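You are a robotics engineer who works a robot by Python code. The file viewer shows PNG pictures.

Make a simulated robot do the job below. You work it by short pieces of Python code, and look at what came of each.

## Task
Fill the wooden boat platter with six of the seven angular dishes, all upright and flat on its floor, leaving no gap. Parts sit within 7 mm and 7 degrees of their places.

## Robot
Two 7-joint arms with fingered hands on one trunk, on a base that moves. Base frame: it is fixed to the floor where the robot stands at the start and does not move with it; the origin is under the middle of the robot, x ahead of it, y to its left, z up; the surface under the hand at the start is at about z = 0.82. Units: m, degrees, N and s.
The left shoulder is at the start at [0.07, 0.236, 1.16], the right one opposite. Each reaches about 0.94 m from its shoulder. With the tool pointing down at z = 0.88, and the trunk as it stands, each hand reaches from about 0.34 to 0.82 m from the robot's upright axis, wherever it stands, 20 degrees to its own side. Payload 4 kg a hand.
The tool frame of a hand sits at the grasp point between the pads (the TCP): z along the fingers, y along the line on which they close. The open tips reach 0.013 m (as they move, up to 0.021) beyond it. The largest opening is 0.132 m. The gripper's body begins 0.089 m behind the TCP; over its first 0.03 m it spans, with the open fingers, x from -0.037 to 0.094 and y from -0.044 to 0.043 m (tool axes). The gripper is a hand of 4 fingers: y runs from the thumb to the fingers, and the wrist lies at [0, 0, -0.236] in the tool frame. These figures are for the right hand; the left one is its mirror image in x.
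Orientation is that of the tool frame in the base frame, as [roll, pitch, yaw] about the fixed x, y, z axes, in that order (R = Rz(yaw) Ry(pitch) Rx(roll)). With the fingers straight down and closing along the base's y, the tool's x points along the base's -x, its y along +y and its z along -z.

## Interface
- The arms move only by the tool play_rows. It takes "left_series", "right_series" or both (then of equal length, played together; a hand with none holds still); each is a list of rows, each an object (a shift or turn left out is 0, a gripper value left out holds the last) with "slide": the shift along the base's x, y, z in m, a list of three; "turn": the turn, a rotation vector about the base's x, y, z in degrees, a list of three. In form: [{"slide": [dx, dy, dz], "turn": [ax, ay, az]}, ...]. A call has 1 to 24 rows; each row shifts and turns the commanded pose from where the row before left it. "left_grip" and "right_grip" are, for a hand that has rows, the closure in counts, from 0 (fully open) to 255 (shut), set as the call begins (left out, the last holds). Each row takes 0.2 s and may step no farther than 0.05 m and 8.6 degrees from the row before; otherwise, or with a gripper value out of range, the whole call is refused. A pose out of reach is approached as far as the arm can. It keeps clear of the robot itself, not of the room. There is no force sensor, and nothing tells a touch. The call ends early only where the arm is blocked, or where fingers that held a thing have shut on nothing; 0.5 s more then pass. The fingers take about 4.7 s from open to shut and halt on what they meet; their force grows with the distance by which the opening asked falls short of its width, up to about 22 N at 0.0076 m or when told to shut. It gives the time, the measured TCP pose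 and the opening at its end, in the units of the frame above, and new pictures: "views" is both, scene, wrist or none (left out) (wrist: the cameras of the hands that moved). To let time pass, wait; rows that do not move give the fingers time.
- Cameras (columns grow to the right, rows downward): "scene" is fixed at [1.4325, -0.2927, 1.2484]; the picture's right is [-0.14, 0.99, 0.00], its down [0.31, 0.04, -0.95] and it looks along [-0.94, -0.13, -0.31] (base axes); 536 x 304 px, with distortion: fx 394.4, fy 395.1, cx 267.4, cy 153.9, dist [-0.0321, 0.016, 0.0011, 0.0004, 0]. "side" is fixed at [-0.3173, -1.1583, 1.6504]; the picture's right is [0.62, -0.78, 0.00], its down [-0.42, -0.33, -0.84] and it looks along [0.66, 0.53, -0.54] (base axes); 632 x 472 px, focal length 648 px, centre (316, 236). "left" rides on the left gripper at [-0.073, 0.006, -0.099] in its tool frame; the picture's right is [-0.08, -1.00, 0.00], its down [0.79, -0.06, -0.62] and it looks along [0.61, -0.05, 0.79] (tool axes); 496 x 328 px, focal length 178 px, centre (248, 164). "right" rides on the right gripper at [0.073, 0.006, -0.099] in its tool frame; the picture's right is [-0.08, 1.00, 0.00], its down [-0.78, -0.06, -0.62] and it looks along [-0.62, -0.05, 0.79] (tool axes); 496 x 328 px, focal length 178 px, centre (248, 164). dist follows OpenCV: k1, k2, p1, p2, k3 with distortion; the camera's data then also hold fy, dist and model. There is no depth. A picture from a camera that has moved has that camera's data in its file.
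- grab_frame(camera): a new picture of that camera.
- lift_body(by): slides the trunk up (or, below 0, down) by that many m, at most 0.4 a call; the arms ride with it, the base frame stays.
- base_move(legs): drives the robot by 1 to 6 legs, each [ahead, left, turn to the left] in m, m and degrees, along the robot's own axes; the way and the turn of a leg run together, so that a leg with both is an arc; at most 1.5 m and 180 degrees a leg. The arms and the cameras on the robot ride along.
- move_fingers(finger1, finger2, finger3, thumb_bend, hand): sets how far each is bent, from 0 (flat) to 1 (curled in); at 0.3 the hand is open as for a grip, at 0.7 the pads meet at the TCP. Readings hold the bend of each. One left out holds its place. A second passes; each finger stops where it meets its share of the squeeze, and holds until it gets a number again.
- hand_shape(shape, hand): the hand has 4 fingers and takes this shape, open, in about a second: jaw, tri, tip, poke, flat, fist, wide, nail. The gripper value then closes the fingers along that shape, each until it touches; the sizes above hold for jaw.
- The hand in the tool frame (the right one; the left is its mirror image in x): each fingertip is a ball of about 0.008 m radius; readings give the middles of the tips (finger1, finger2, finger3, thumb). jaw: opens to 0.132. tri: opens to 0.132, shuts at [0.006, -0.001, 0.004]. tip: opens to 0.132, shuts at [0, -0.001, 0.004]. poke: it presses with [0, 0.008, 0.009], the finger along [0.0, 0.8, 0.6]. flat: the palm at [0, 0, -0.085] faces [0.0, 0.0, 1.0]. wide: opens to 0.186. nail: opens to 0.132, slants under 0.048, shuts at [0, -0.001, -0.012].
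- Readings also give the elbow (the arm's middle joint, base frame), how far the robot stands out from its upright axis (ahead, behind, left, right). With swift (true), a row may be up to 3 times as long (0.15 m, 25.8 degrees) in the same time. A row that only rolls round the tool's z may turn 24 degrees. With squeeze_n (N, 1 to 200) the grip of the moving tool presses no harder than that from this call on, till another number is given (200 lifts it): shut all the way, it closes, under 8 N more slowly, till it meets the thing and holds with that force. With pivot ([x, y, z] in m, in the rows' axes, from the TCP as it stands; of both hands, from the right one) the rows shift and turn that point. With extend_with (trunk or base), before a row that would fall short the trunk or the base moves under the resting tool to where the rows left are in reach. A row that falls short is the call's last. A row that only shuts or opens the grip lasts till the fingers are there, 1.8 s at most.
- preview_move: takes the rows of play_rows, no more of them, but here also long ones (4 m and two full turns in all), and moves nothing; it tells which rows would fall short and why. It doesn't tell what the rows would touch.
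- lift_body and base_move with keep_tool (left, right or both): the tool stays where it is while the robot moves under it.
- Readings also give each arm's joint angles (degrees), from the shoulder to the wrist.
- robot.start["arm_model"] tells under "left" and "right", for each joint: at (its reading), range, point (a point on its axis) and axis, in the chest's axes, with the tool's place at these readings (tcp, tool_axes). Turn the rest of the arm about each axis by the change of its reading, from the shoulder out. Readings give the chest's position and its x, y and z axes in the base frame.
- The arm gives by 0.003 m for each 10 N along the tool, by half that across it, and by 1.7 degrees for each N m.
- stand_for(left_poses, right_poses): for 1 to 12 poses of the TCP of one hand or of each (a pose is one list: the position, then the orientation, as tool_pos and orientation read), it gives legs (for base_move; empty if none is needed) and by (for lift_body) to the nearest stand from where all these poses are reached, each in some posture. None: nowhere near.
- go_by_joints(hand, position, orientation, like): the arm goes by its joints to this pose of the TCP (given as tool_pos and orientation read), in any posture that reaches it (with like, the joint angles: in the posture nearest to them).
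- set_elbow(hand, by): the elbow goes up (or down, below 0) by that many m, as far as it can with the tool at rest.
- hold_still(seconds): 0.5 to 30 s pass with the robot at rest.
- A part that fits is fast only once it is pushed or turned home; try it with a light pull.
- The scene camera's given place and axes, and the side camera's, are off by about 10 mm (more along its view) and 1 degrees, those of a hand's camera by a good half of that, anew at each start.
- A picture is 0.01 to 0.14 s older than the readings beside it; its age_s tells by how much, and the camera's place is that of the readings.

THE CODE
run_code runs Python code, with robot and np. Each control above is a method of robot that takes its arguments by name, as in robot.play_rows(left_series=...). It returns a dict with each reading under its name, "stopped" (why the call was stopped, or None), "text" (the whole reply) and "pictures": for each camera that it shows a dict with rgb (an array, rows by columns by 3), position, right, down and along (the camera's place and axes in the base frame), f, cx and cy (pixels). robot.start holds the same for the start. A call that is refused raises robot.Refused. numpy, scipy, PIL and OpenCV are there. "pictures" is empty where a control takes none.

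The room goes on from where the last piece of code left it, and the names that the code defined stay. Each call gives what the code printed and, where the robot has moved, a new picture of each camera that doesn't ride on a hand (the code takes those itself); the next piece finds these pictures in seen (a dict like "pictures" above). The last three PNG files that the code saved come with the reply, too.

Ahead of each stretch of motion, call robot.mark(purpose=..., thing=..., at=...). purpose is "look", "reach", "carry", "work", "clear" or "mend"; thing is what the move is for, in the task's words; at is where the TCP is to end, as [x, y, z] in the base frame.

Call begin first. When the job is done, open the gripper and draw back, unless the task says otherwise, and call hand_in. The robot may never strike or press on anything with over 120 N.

Request:
begin()

```text
The code runs in /workdir/runs/start0.
time_s: 0.0
left_tool_pos: [0.4833, -0.0392, 1.1223]
left_orientation: [179.9, -0.1, -180.0]
left_finger_gap: 0.132
left_shape: jaw
left_bend: [0.3, 0.3, 0.3, 0.3]
left_fingertips: [[-0.0223, 0.0744, 0.0053], [0.0004, 0.0741, 0.0046], [0.0231, 0.0738, 0.0052], [0.0002, -0.0759, 0.0038]]
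left_joint angles: [137.0, 0.6, -106.5, 81.1, -83.7, 48.6, -103.8]
left_elbow: [0.3135, 0.2087, 1.4072]
right_tool_pos: [0.4639, -0.4874, 1.1152]
right_orientation: [179.9, -0.1, 180.0]
right_finger_gap: 0.1319
right_shape: jaw
right_bend: [0.3, 0.3, 0.3, 0.3]
right_fingertips: [[0.0232, 0.0736, 0.0049], [0.0, 0.074, 0.0043], [-0.023, 0.0741, 0.0058], [-0.0005, -0.0757, 0.0044]]
right_joint angles: [-12.2, 141.8, 8.2, 91.9, -76.4, 49.7, 18.1]
right_elbow: [0.1594, -0.4477, 1.4217]
trunk travel left (down, up): [-0.639, 0.301]
robot x, y, heading: [-0.0016, -0.0015, 0.2]
stands out: [0.584, 0.288, 0.298, 0.575]
chest position: [0.0038, -0.0025, 1.1597]
chest axes: [[1.0, 0.0, -0.0031], [0.0, 1.0, 0.0017], [0.0031, -0.0017, 1.0]]
at 0 s; pictures: scene, side
```

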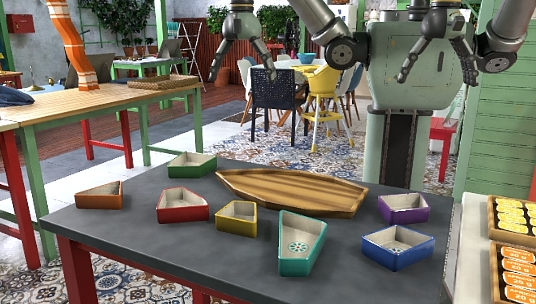

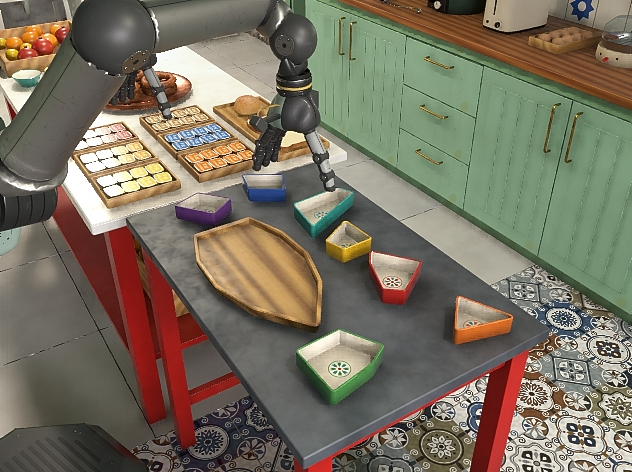

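```python
from PIL import Image
import cv2, os, json
print(robot.start.keys())
P={}
for c in ['scene','side','left','right']:
    r=robot.grab_frame(camera=c)
    p=r['pictures'][c]; P[c]=p
    print(c,{k:v for k,v in p.items() if k!='rgb'})
def save(rgb,name,s=1,box=None):
    im=Image.fromarray(np.asarray(rgb).astype(np.uint8))
    if box: im=im.crop(box)
    im=im.resize((int(im.width*s),int(im.height*s)),Image.BICUBIC); im.save(name)
save(P['left']['rgb'],'l0.png',3);save(P['right']['rgb'],'r0.png',3)
save(P['side']['rgb'],'s0.png',4,(160,160,530,420))
print(robot.start['arm_model'])
```

```text
dict_keys(['stopped', 'text', 'time_s', 'left_tool_pos', 'left_orientation', 'left_finger_gap', 'left_shape', 'left_bend', 'left_fingertips', 'left_joint angles', 'left_elbow', 'right_tool_pos', 'right_orientation', 'right_finger_gap', 'right_shape', 'right_bend', 'right_fingertips', 'right_joint angles', 'right_elbow', 'trunk travel left (down, up)', 'robot x, y, heading', 'stands out', 'chest position', 'chest axes', 'pictures', 'arm_model'])
scene {'position': array([ 1.4325, -0.2927,  1.2484]), 'right': array([-0.1363,  0.9907,  0.    ]), 'down': array([ 0.3092,  0.0425, -0.9501]), 'along': array([-0.9412, -0.1295, -0.3121]), 'f': 394.4, 'cx': 267.4, 'cy': 153.9, 'fy': 395.1, 'dist': array([-0.0321,  0.016 ,  0.0011,  0.0004,  0.    ]), 'model': 'radial', 'age_s': 0.03}
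side {'position': array([-0.3173, -1.1583,  1.6504]), 'right': array([ 0.6219, -0.7831,  0.    ]), 'down': array([-0.4198, -0.3334, -0.8442]), 'along': array([ 0.6611,  0.525 , -0.536 ]), 'f': 648.4, 'cx': 316.0, 'cy': 236.0, 'age_s': 0.039}
left {'position': array([ 0.5578, -0.0334,  1.2206]), 'right': array([ 0.0783, -0.9969, -0.0022]), 'down': array([-0.7839, -0.063 ,  0.6177]), 'along': array([-0.6159, -0.0466, -0.7864]), 'f': 178.3, 'cx': 248.0, 'cy': 164.0, 'age_s': 0.026}
right {'position': array([ 0.3896, -0.483 ,  1.2125]), 'right': array([0.0775, 0.997 , 0.0016]), 'down': array([ 0.7852, -0.0621,  0.6162]), 'along': array([ 0.6144, -0.0465, -0.7876]), 'f': 178.3, 'cx': 248.0, 'cy': 164.0, 'age_s': 0.031}
{'left': {'at': [137.0, 0.6, -106.54, 81.13, -83.67, 48.63, -103.8], 'range': [[-66.0, 170.0], [-23.0, 147.0], [-147.0, 147.0], [2.0, 144.0], [-84.0, 84.0], [-115.0, 115.0], [-172.0, 172.0]], 'point': [[0.0664, 0.1643, 0.0002], [0.0664, 0.2375, 0.0001], [0.1373, 0.2387, 0.0765], [0.3093, 0.2115, 0.249], [0.4184, -0.0484, 0.2533], [0.4758, -0.0345, 0.2017], [0.4761, -0.0346, 0.1467]], 'axis': [[0.0, -1.0, 0.0017], [-0.7335, 0.0012, 0.6797], [-0.6797, -0.0117, -0.7334], [0.7011, 0.2836, -0.6543], [-0.6383, -0.1595, -0.7531], [-0.2387, 0.9711, -0.0034], [-0.0047, 0.0023, 1.0]], 'slides': [False, False, False, False, False, False, False], 'tcp': [0.477, -0.035, -0.0347], 'tool_axes': [[-1.0, -0.0001, -0.0047], [-0.0001, 1.0, -0.0024], [0.0047, -0.0023, -1.0]]}, 'right': {'at': [-12.21, 141.84, 8.15, 91.93, -76.44, 49.73, 18.13], 'range': [[-66.0, 170.0], [-23.0, 147.0], [-147.0, 147.0], [2.0, 144.0], [-84.0, 84.0], [-115.0, 115.0], [-172.0, 172.0]], 'point': [[0.0664, -0.1603, 0.0008], [0.0664, -0.2335, 0.0009], [0.0835, -0.2977, 0.0811], [0.1544, -0.4442, 0.2646],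 [0.4352, -0.4264, 0.2475], [0.4541, -0.4834, 0.197], [0.4544, -0.4836, 0.142]], 'axis': [[0.0, -1.0, 0.0017], [-0.978, 0.0004, 0.2085], [0.164, -0.6165, 0.7701], [-0.0112, 0.7795, 0.6263], [0.1971, -0.6124, 0.7656], [0.9504, 0.3111, 0.0042], [0.0052, -0.0026, -1.0]], 'slides': [False, False, False, False, False, False, False], 'tcp': [0.4553, -0.484, -0.0393], 'tool_axes': [[-1.0, 0.0, -0.0052], [0.0, 1.0, -0.0026], [0.0052, -0.0026, -1.0]]}}
at 0 s; pictures: l0.png, r0.png, s0.png
```

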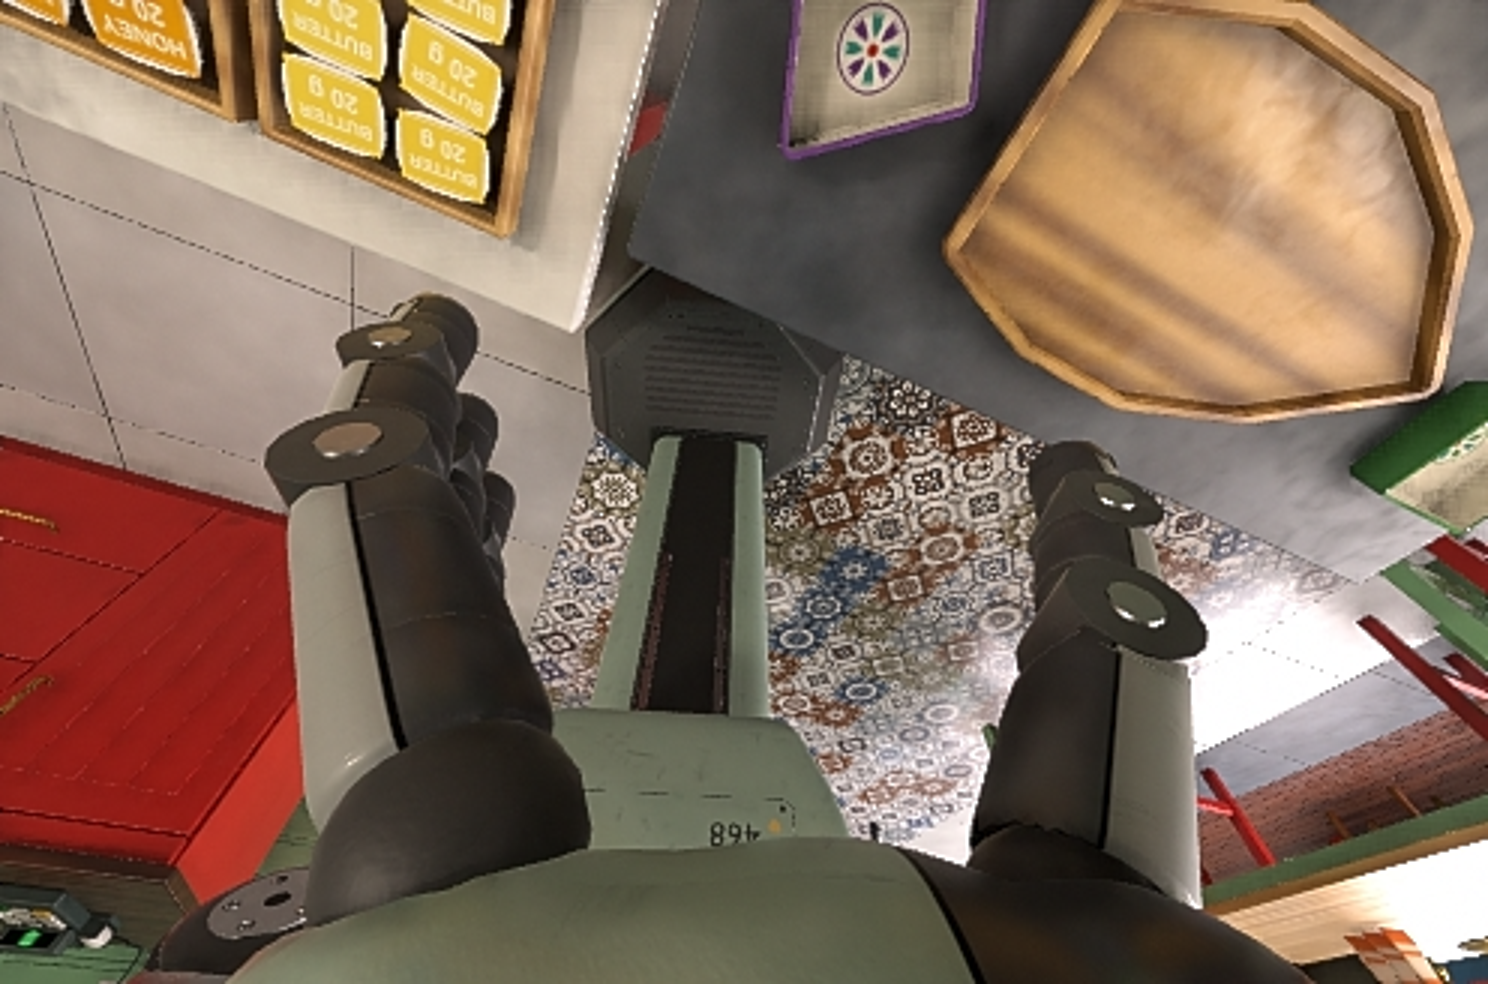

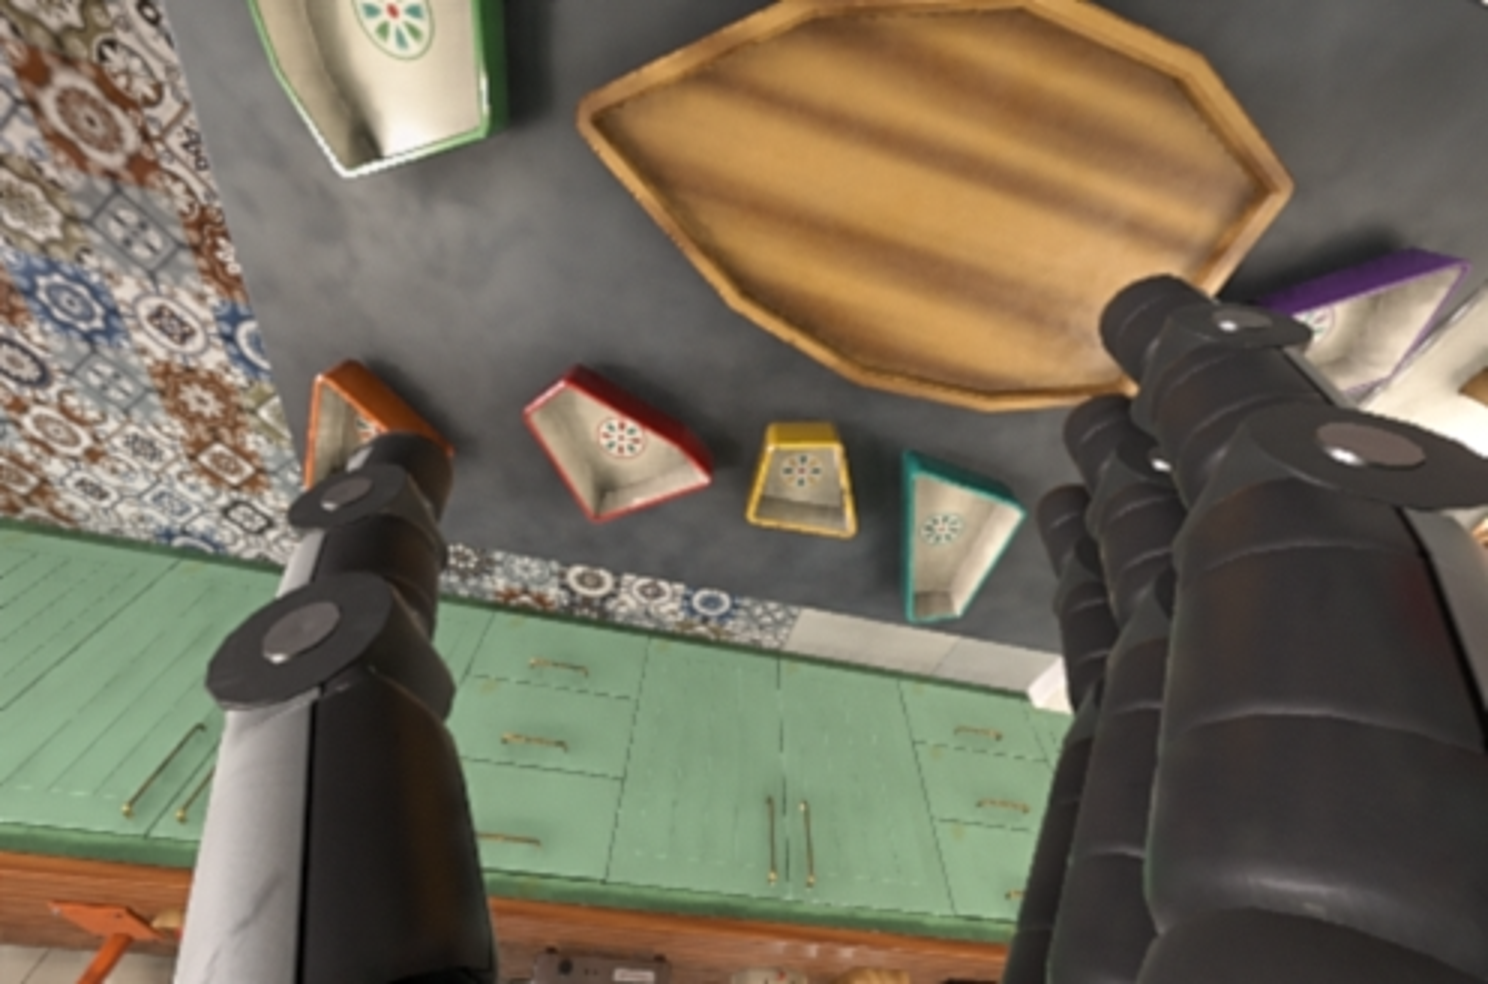

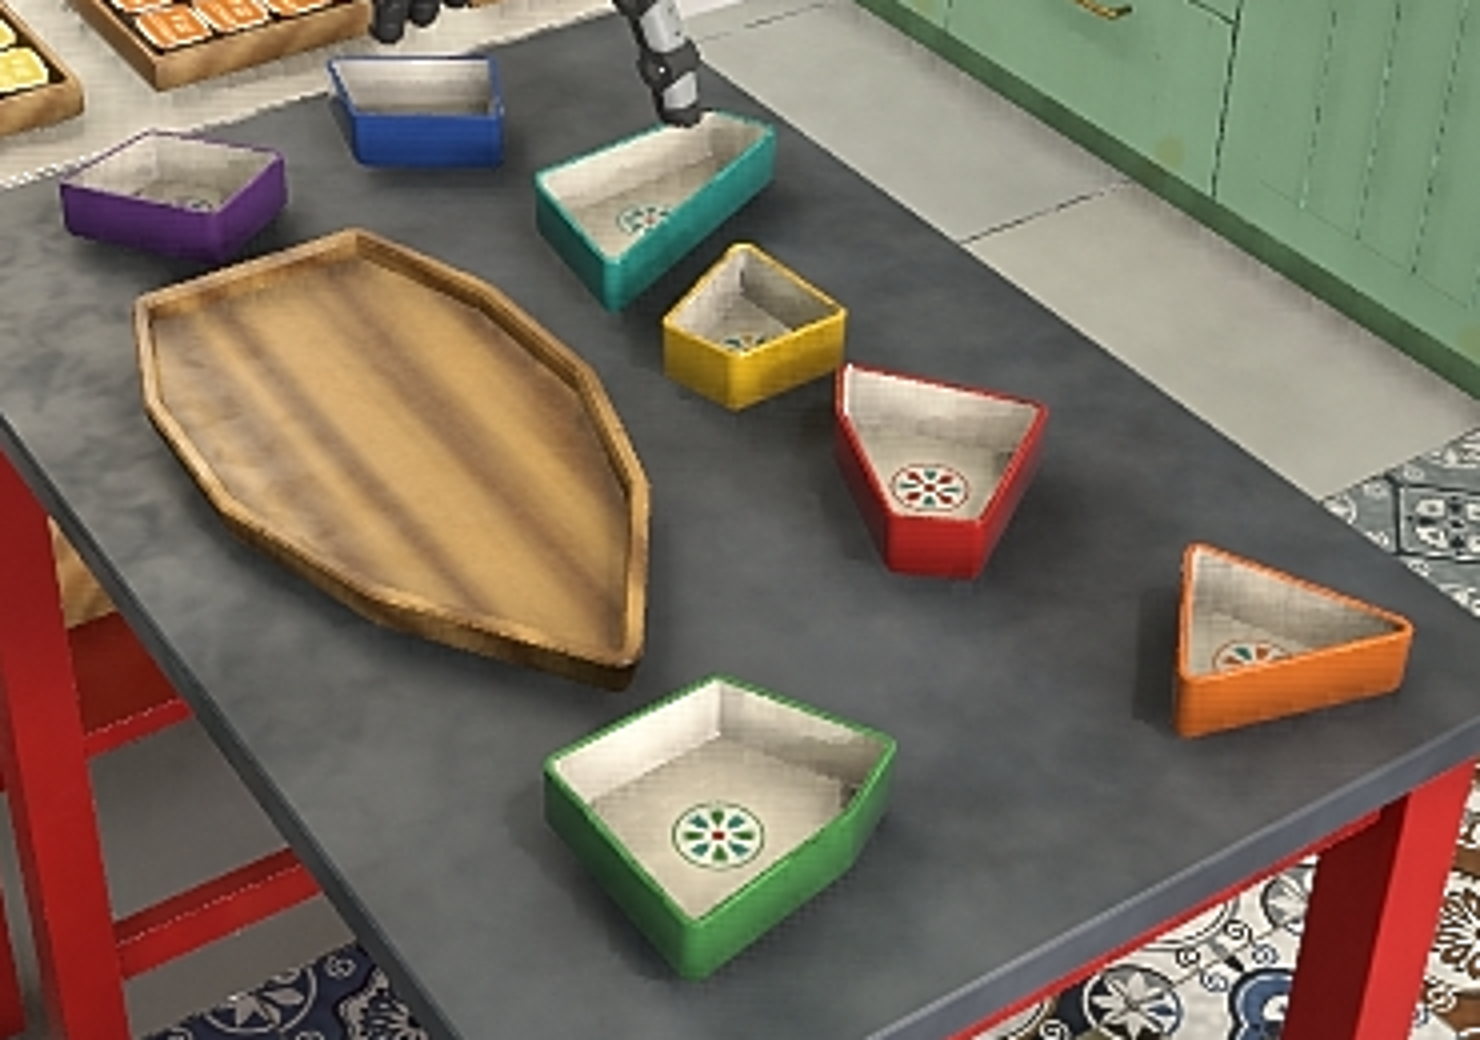

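```python
def avg(c,n=8):
    ps=[robot.grab_frame(camera=c)['pictures'][c] for _ in range(n)]
    p=dict(ps[-1]); p['rgb']=np.mean([q['rgb'].astype(float) for q in ps],0); return p
A={c:avg(c,10) for c in ['scene','side','left','right']}
import pickle; pickle.dump(A,open('A0.pkl','wb'))
from PIL import ImageDraw
def zoom(rgb,name,box,s,grid=10):
    x0,y0,x1,y1=box
    im=Image.fromarray(np.clip(rgb,0,255).astype(np.uint8)).crop(box).resize(((x1-x0)*s,(y1-y0)*s),Image.LANCZOS)
    d=ImageDraw.Draw(im)
    if grid:
        for x in range((x0+grid-1)//grid*grid,x1,grid):
            d.line([((x-x0)*s,0),((x-x0)*s,8)],fill=(255,255,0)); d.text(((x-x0)*s+2,8),str(x),fill=(255,255,0))
        for y in range((y0+grid-1)//grid*grid,y1,grid):
            d.line([(0,(y-y0)*s),(8,(y-y0)*s)],fill=(255,255,0)); d.text((10,(y-y0)*s-4),str(y),fill=(255,255,0))
    im.save(name); return im
zoom(A['scene']['rgb'],'a.png',(60,140,280,290),7)
zoom(A['scene']['rgb'],'b.png',(240,140,460,290),7)
zoom(A['side']['rgb'],'c.png',(165,160,385,310),7)
```

```text
at 0 s; pictures: a.png, b.png, c.png
```

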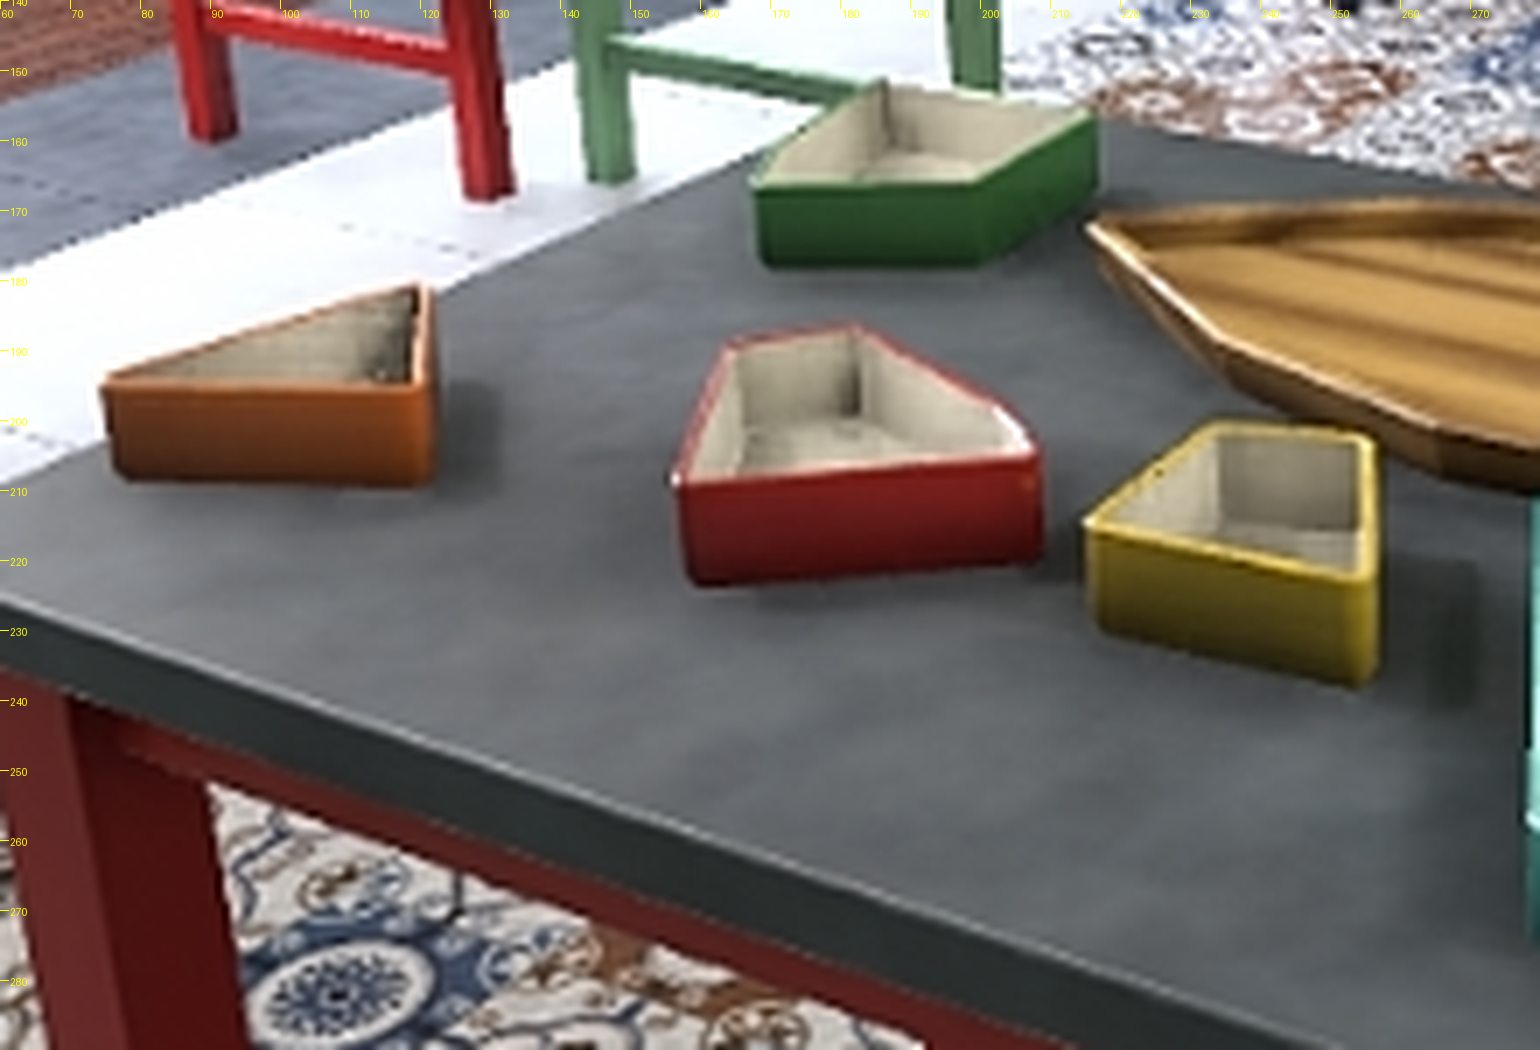

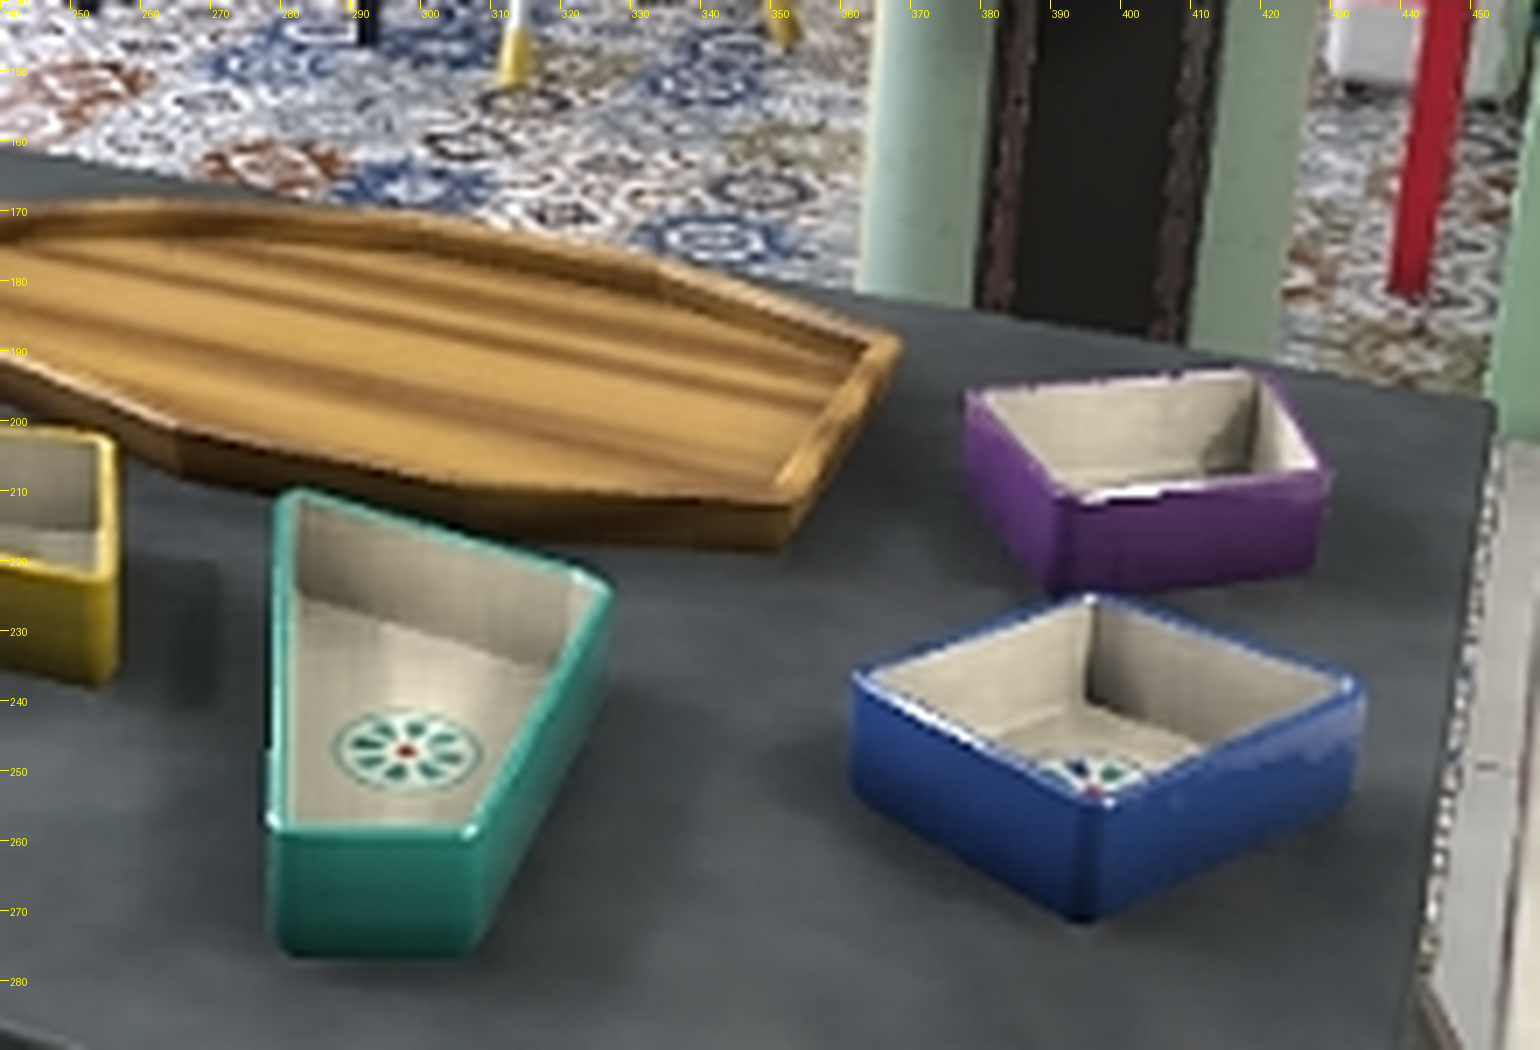

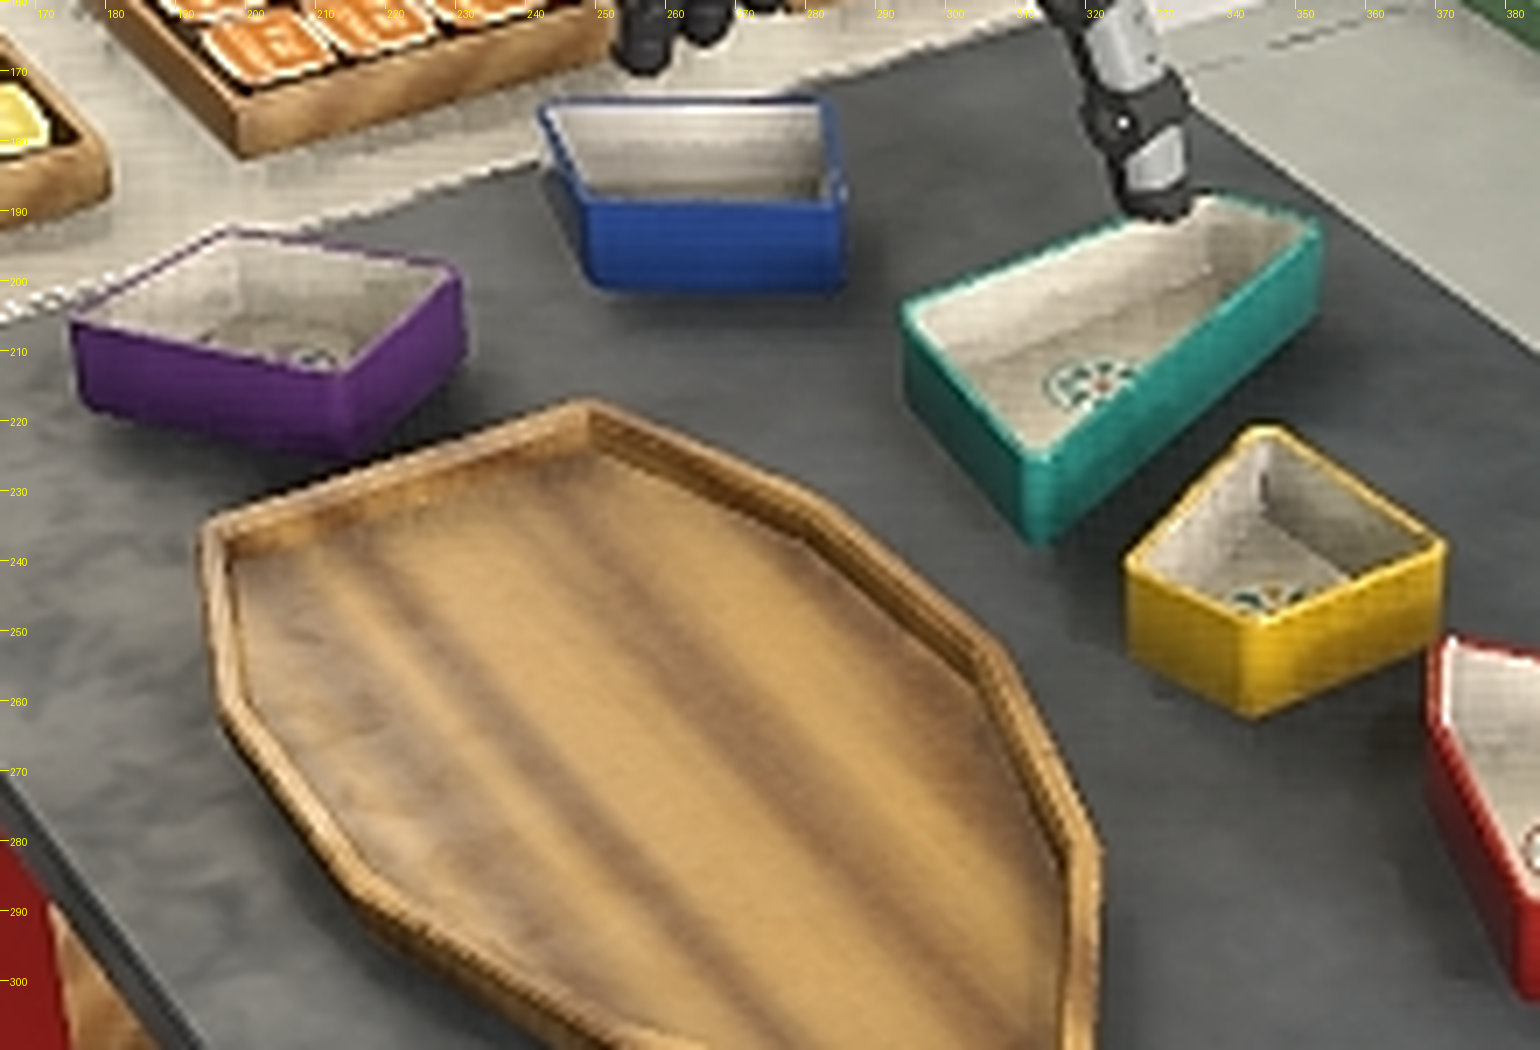

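```python
zoom(A['side']['rgb'],'a.png',(240,240,530,410),6)
zoom(A['right']['rgb'],'b.png',(70,0,300,190),6)
zoom(A['right']['rgb'],'c.png',(240,0,496,220),6)
```

```text
at 0 s; pictures: a.png, b.png, c.png
```

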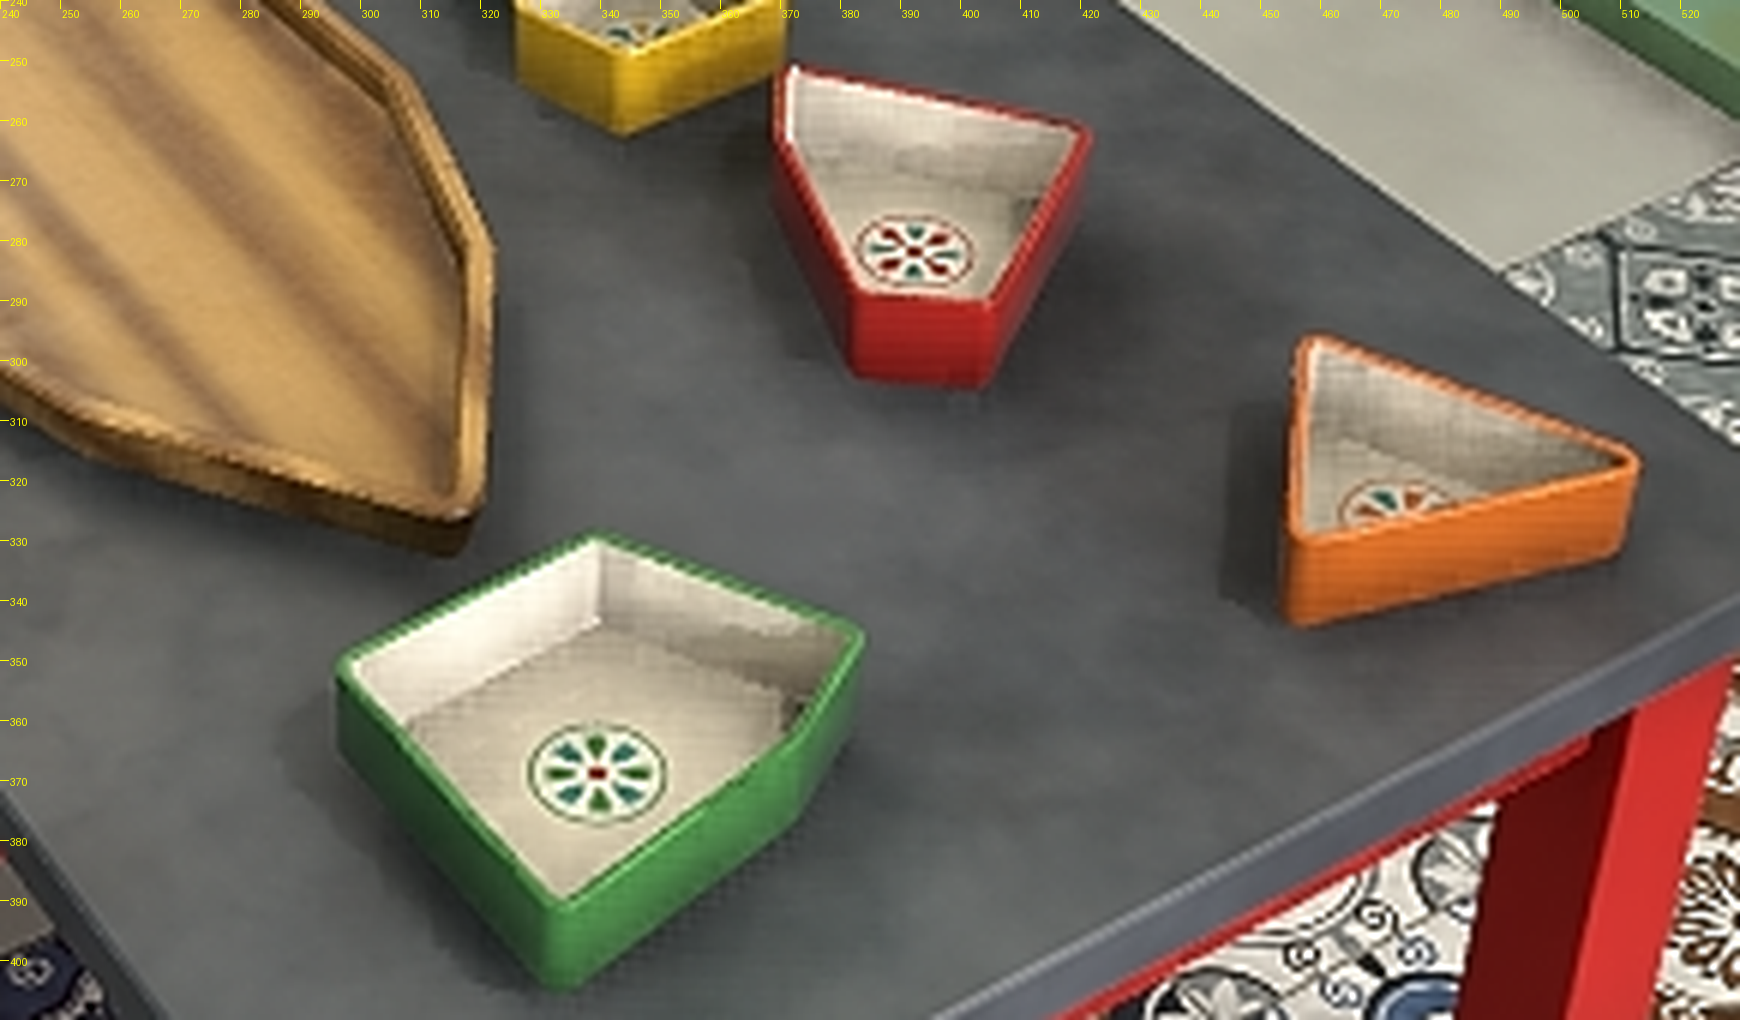

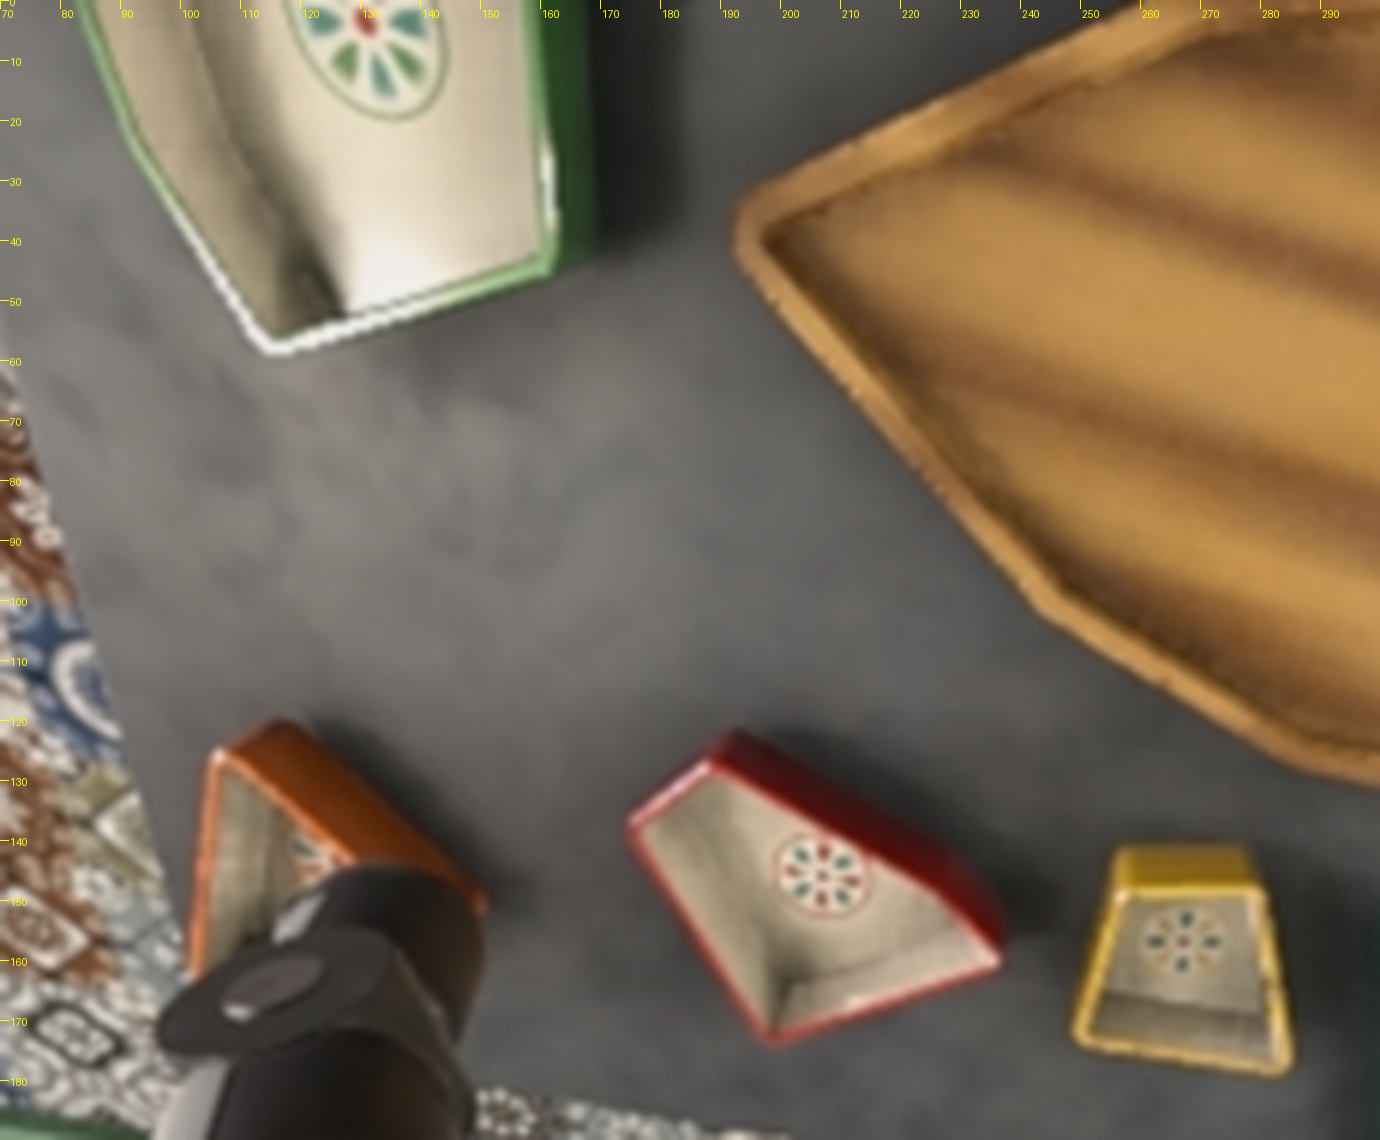

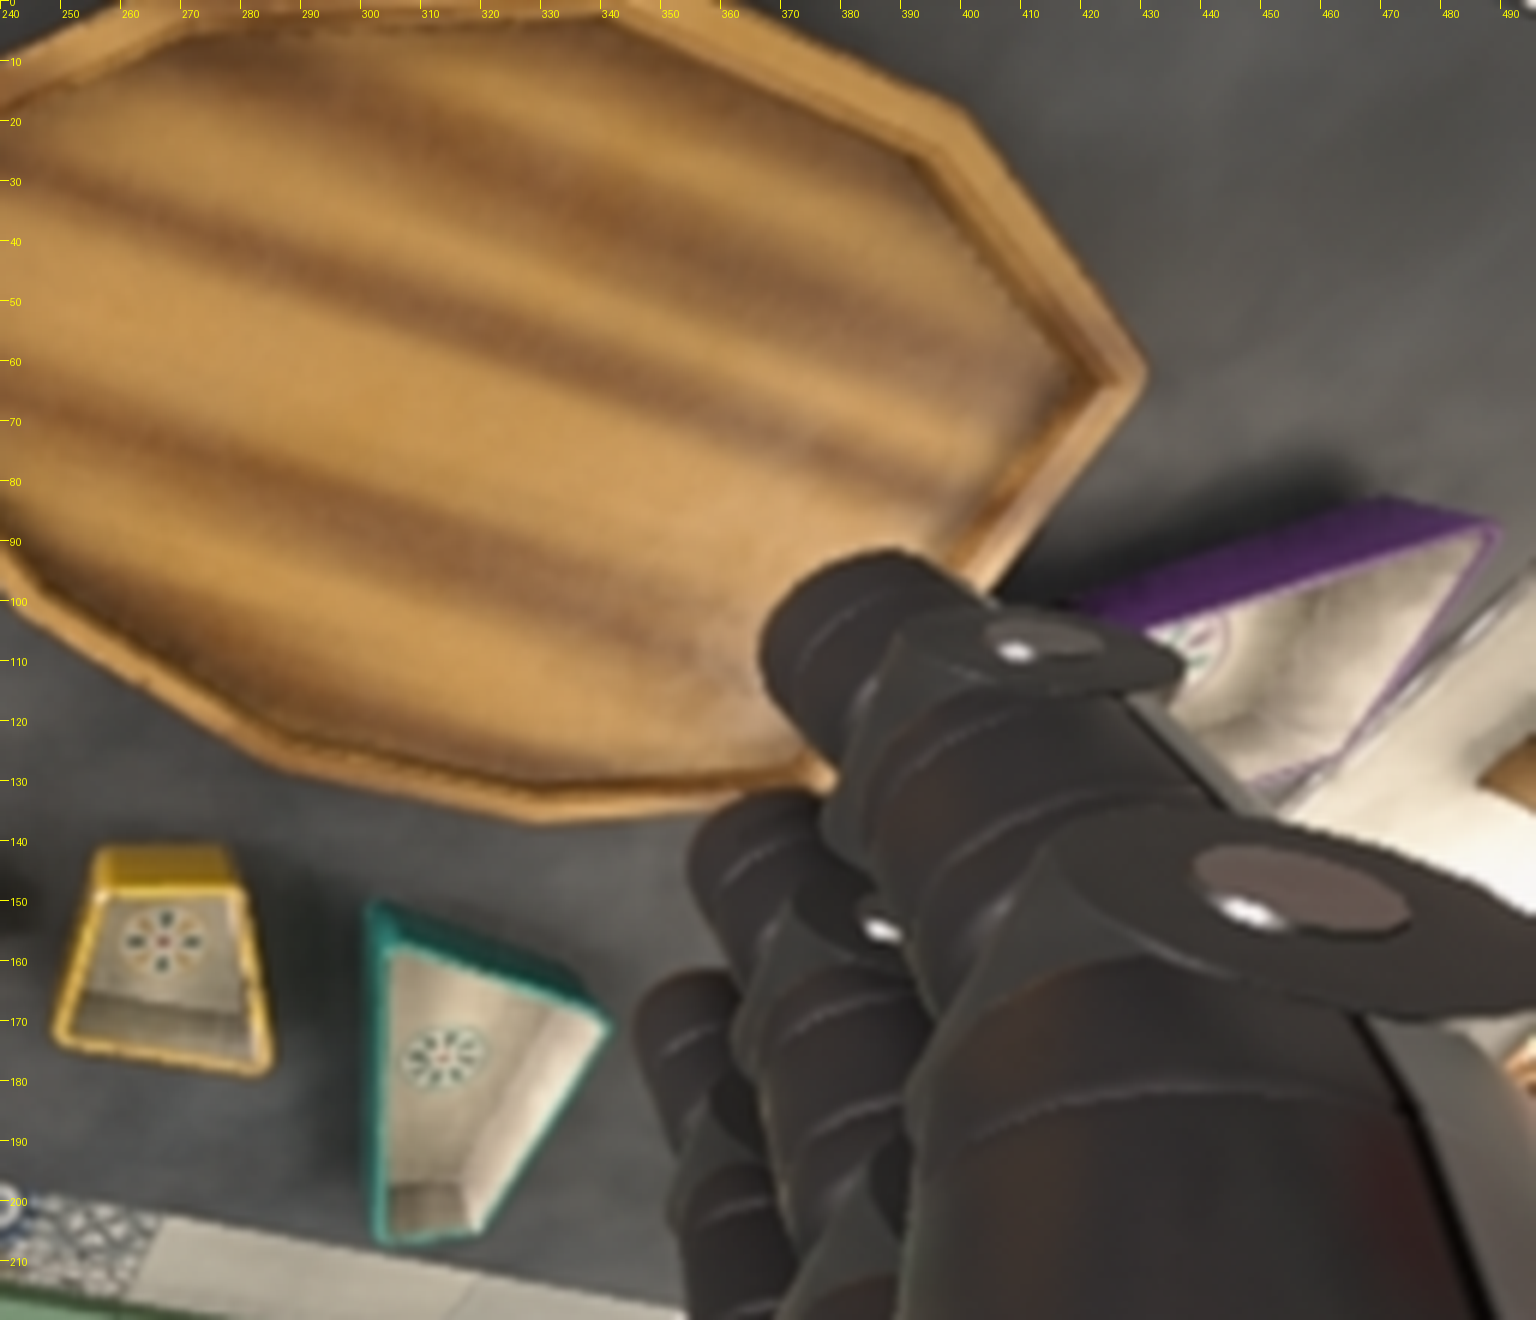

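```python
zoom(A['left']['rgb'],'d.png',(200,0,496,200),6)
```

```text
at 0 s; pictures: d.png
```

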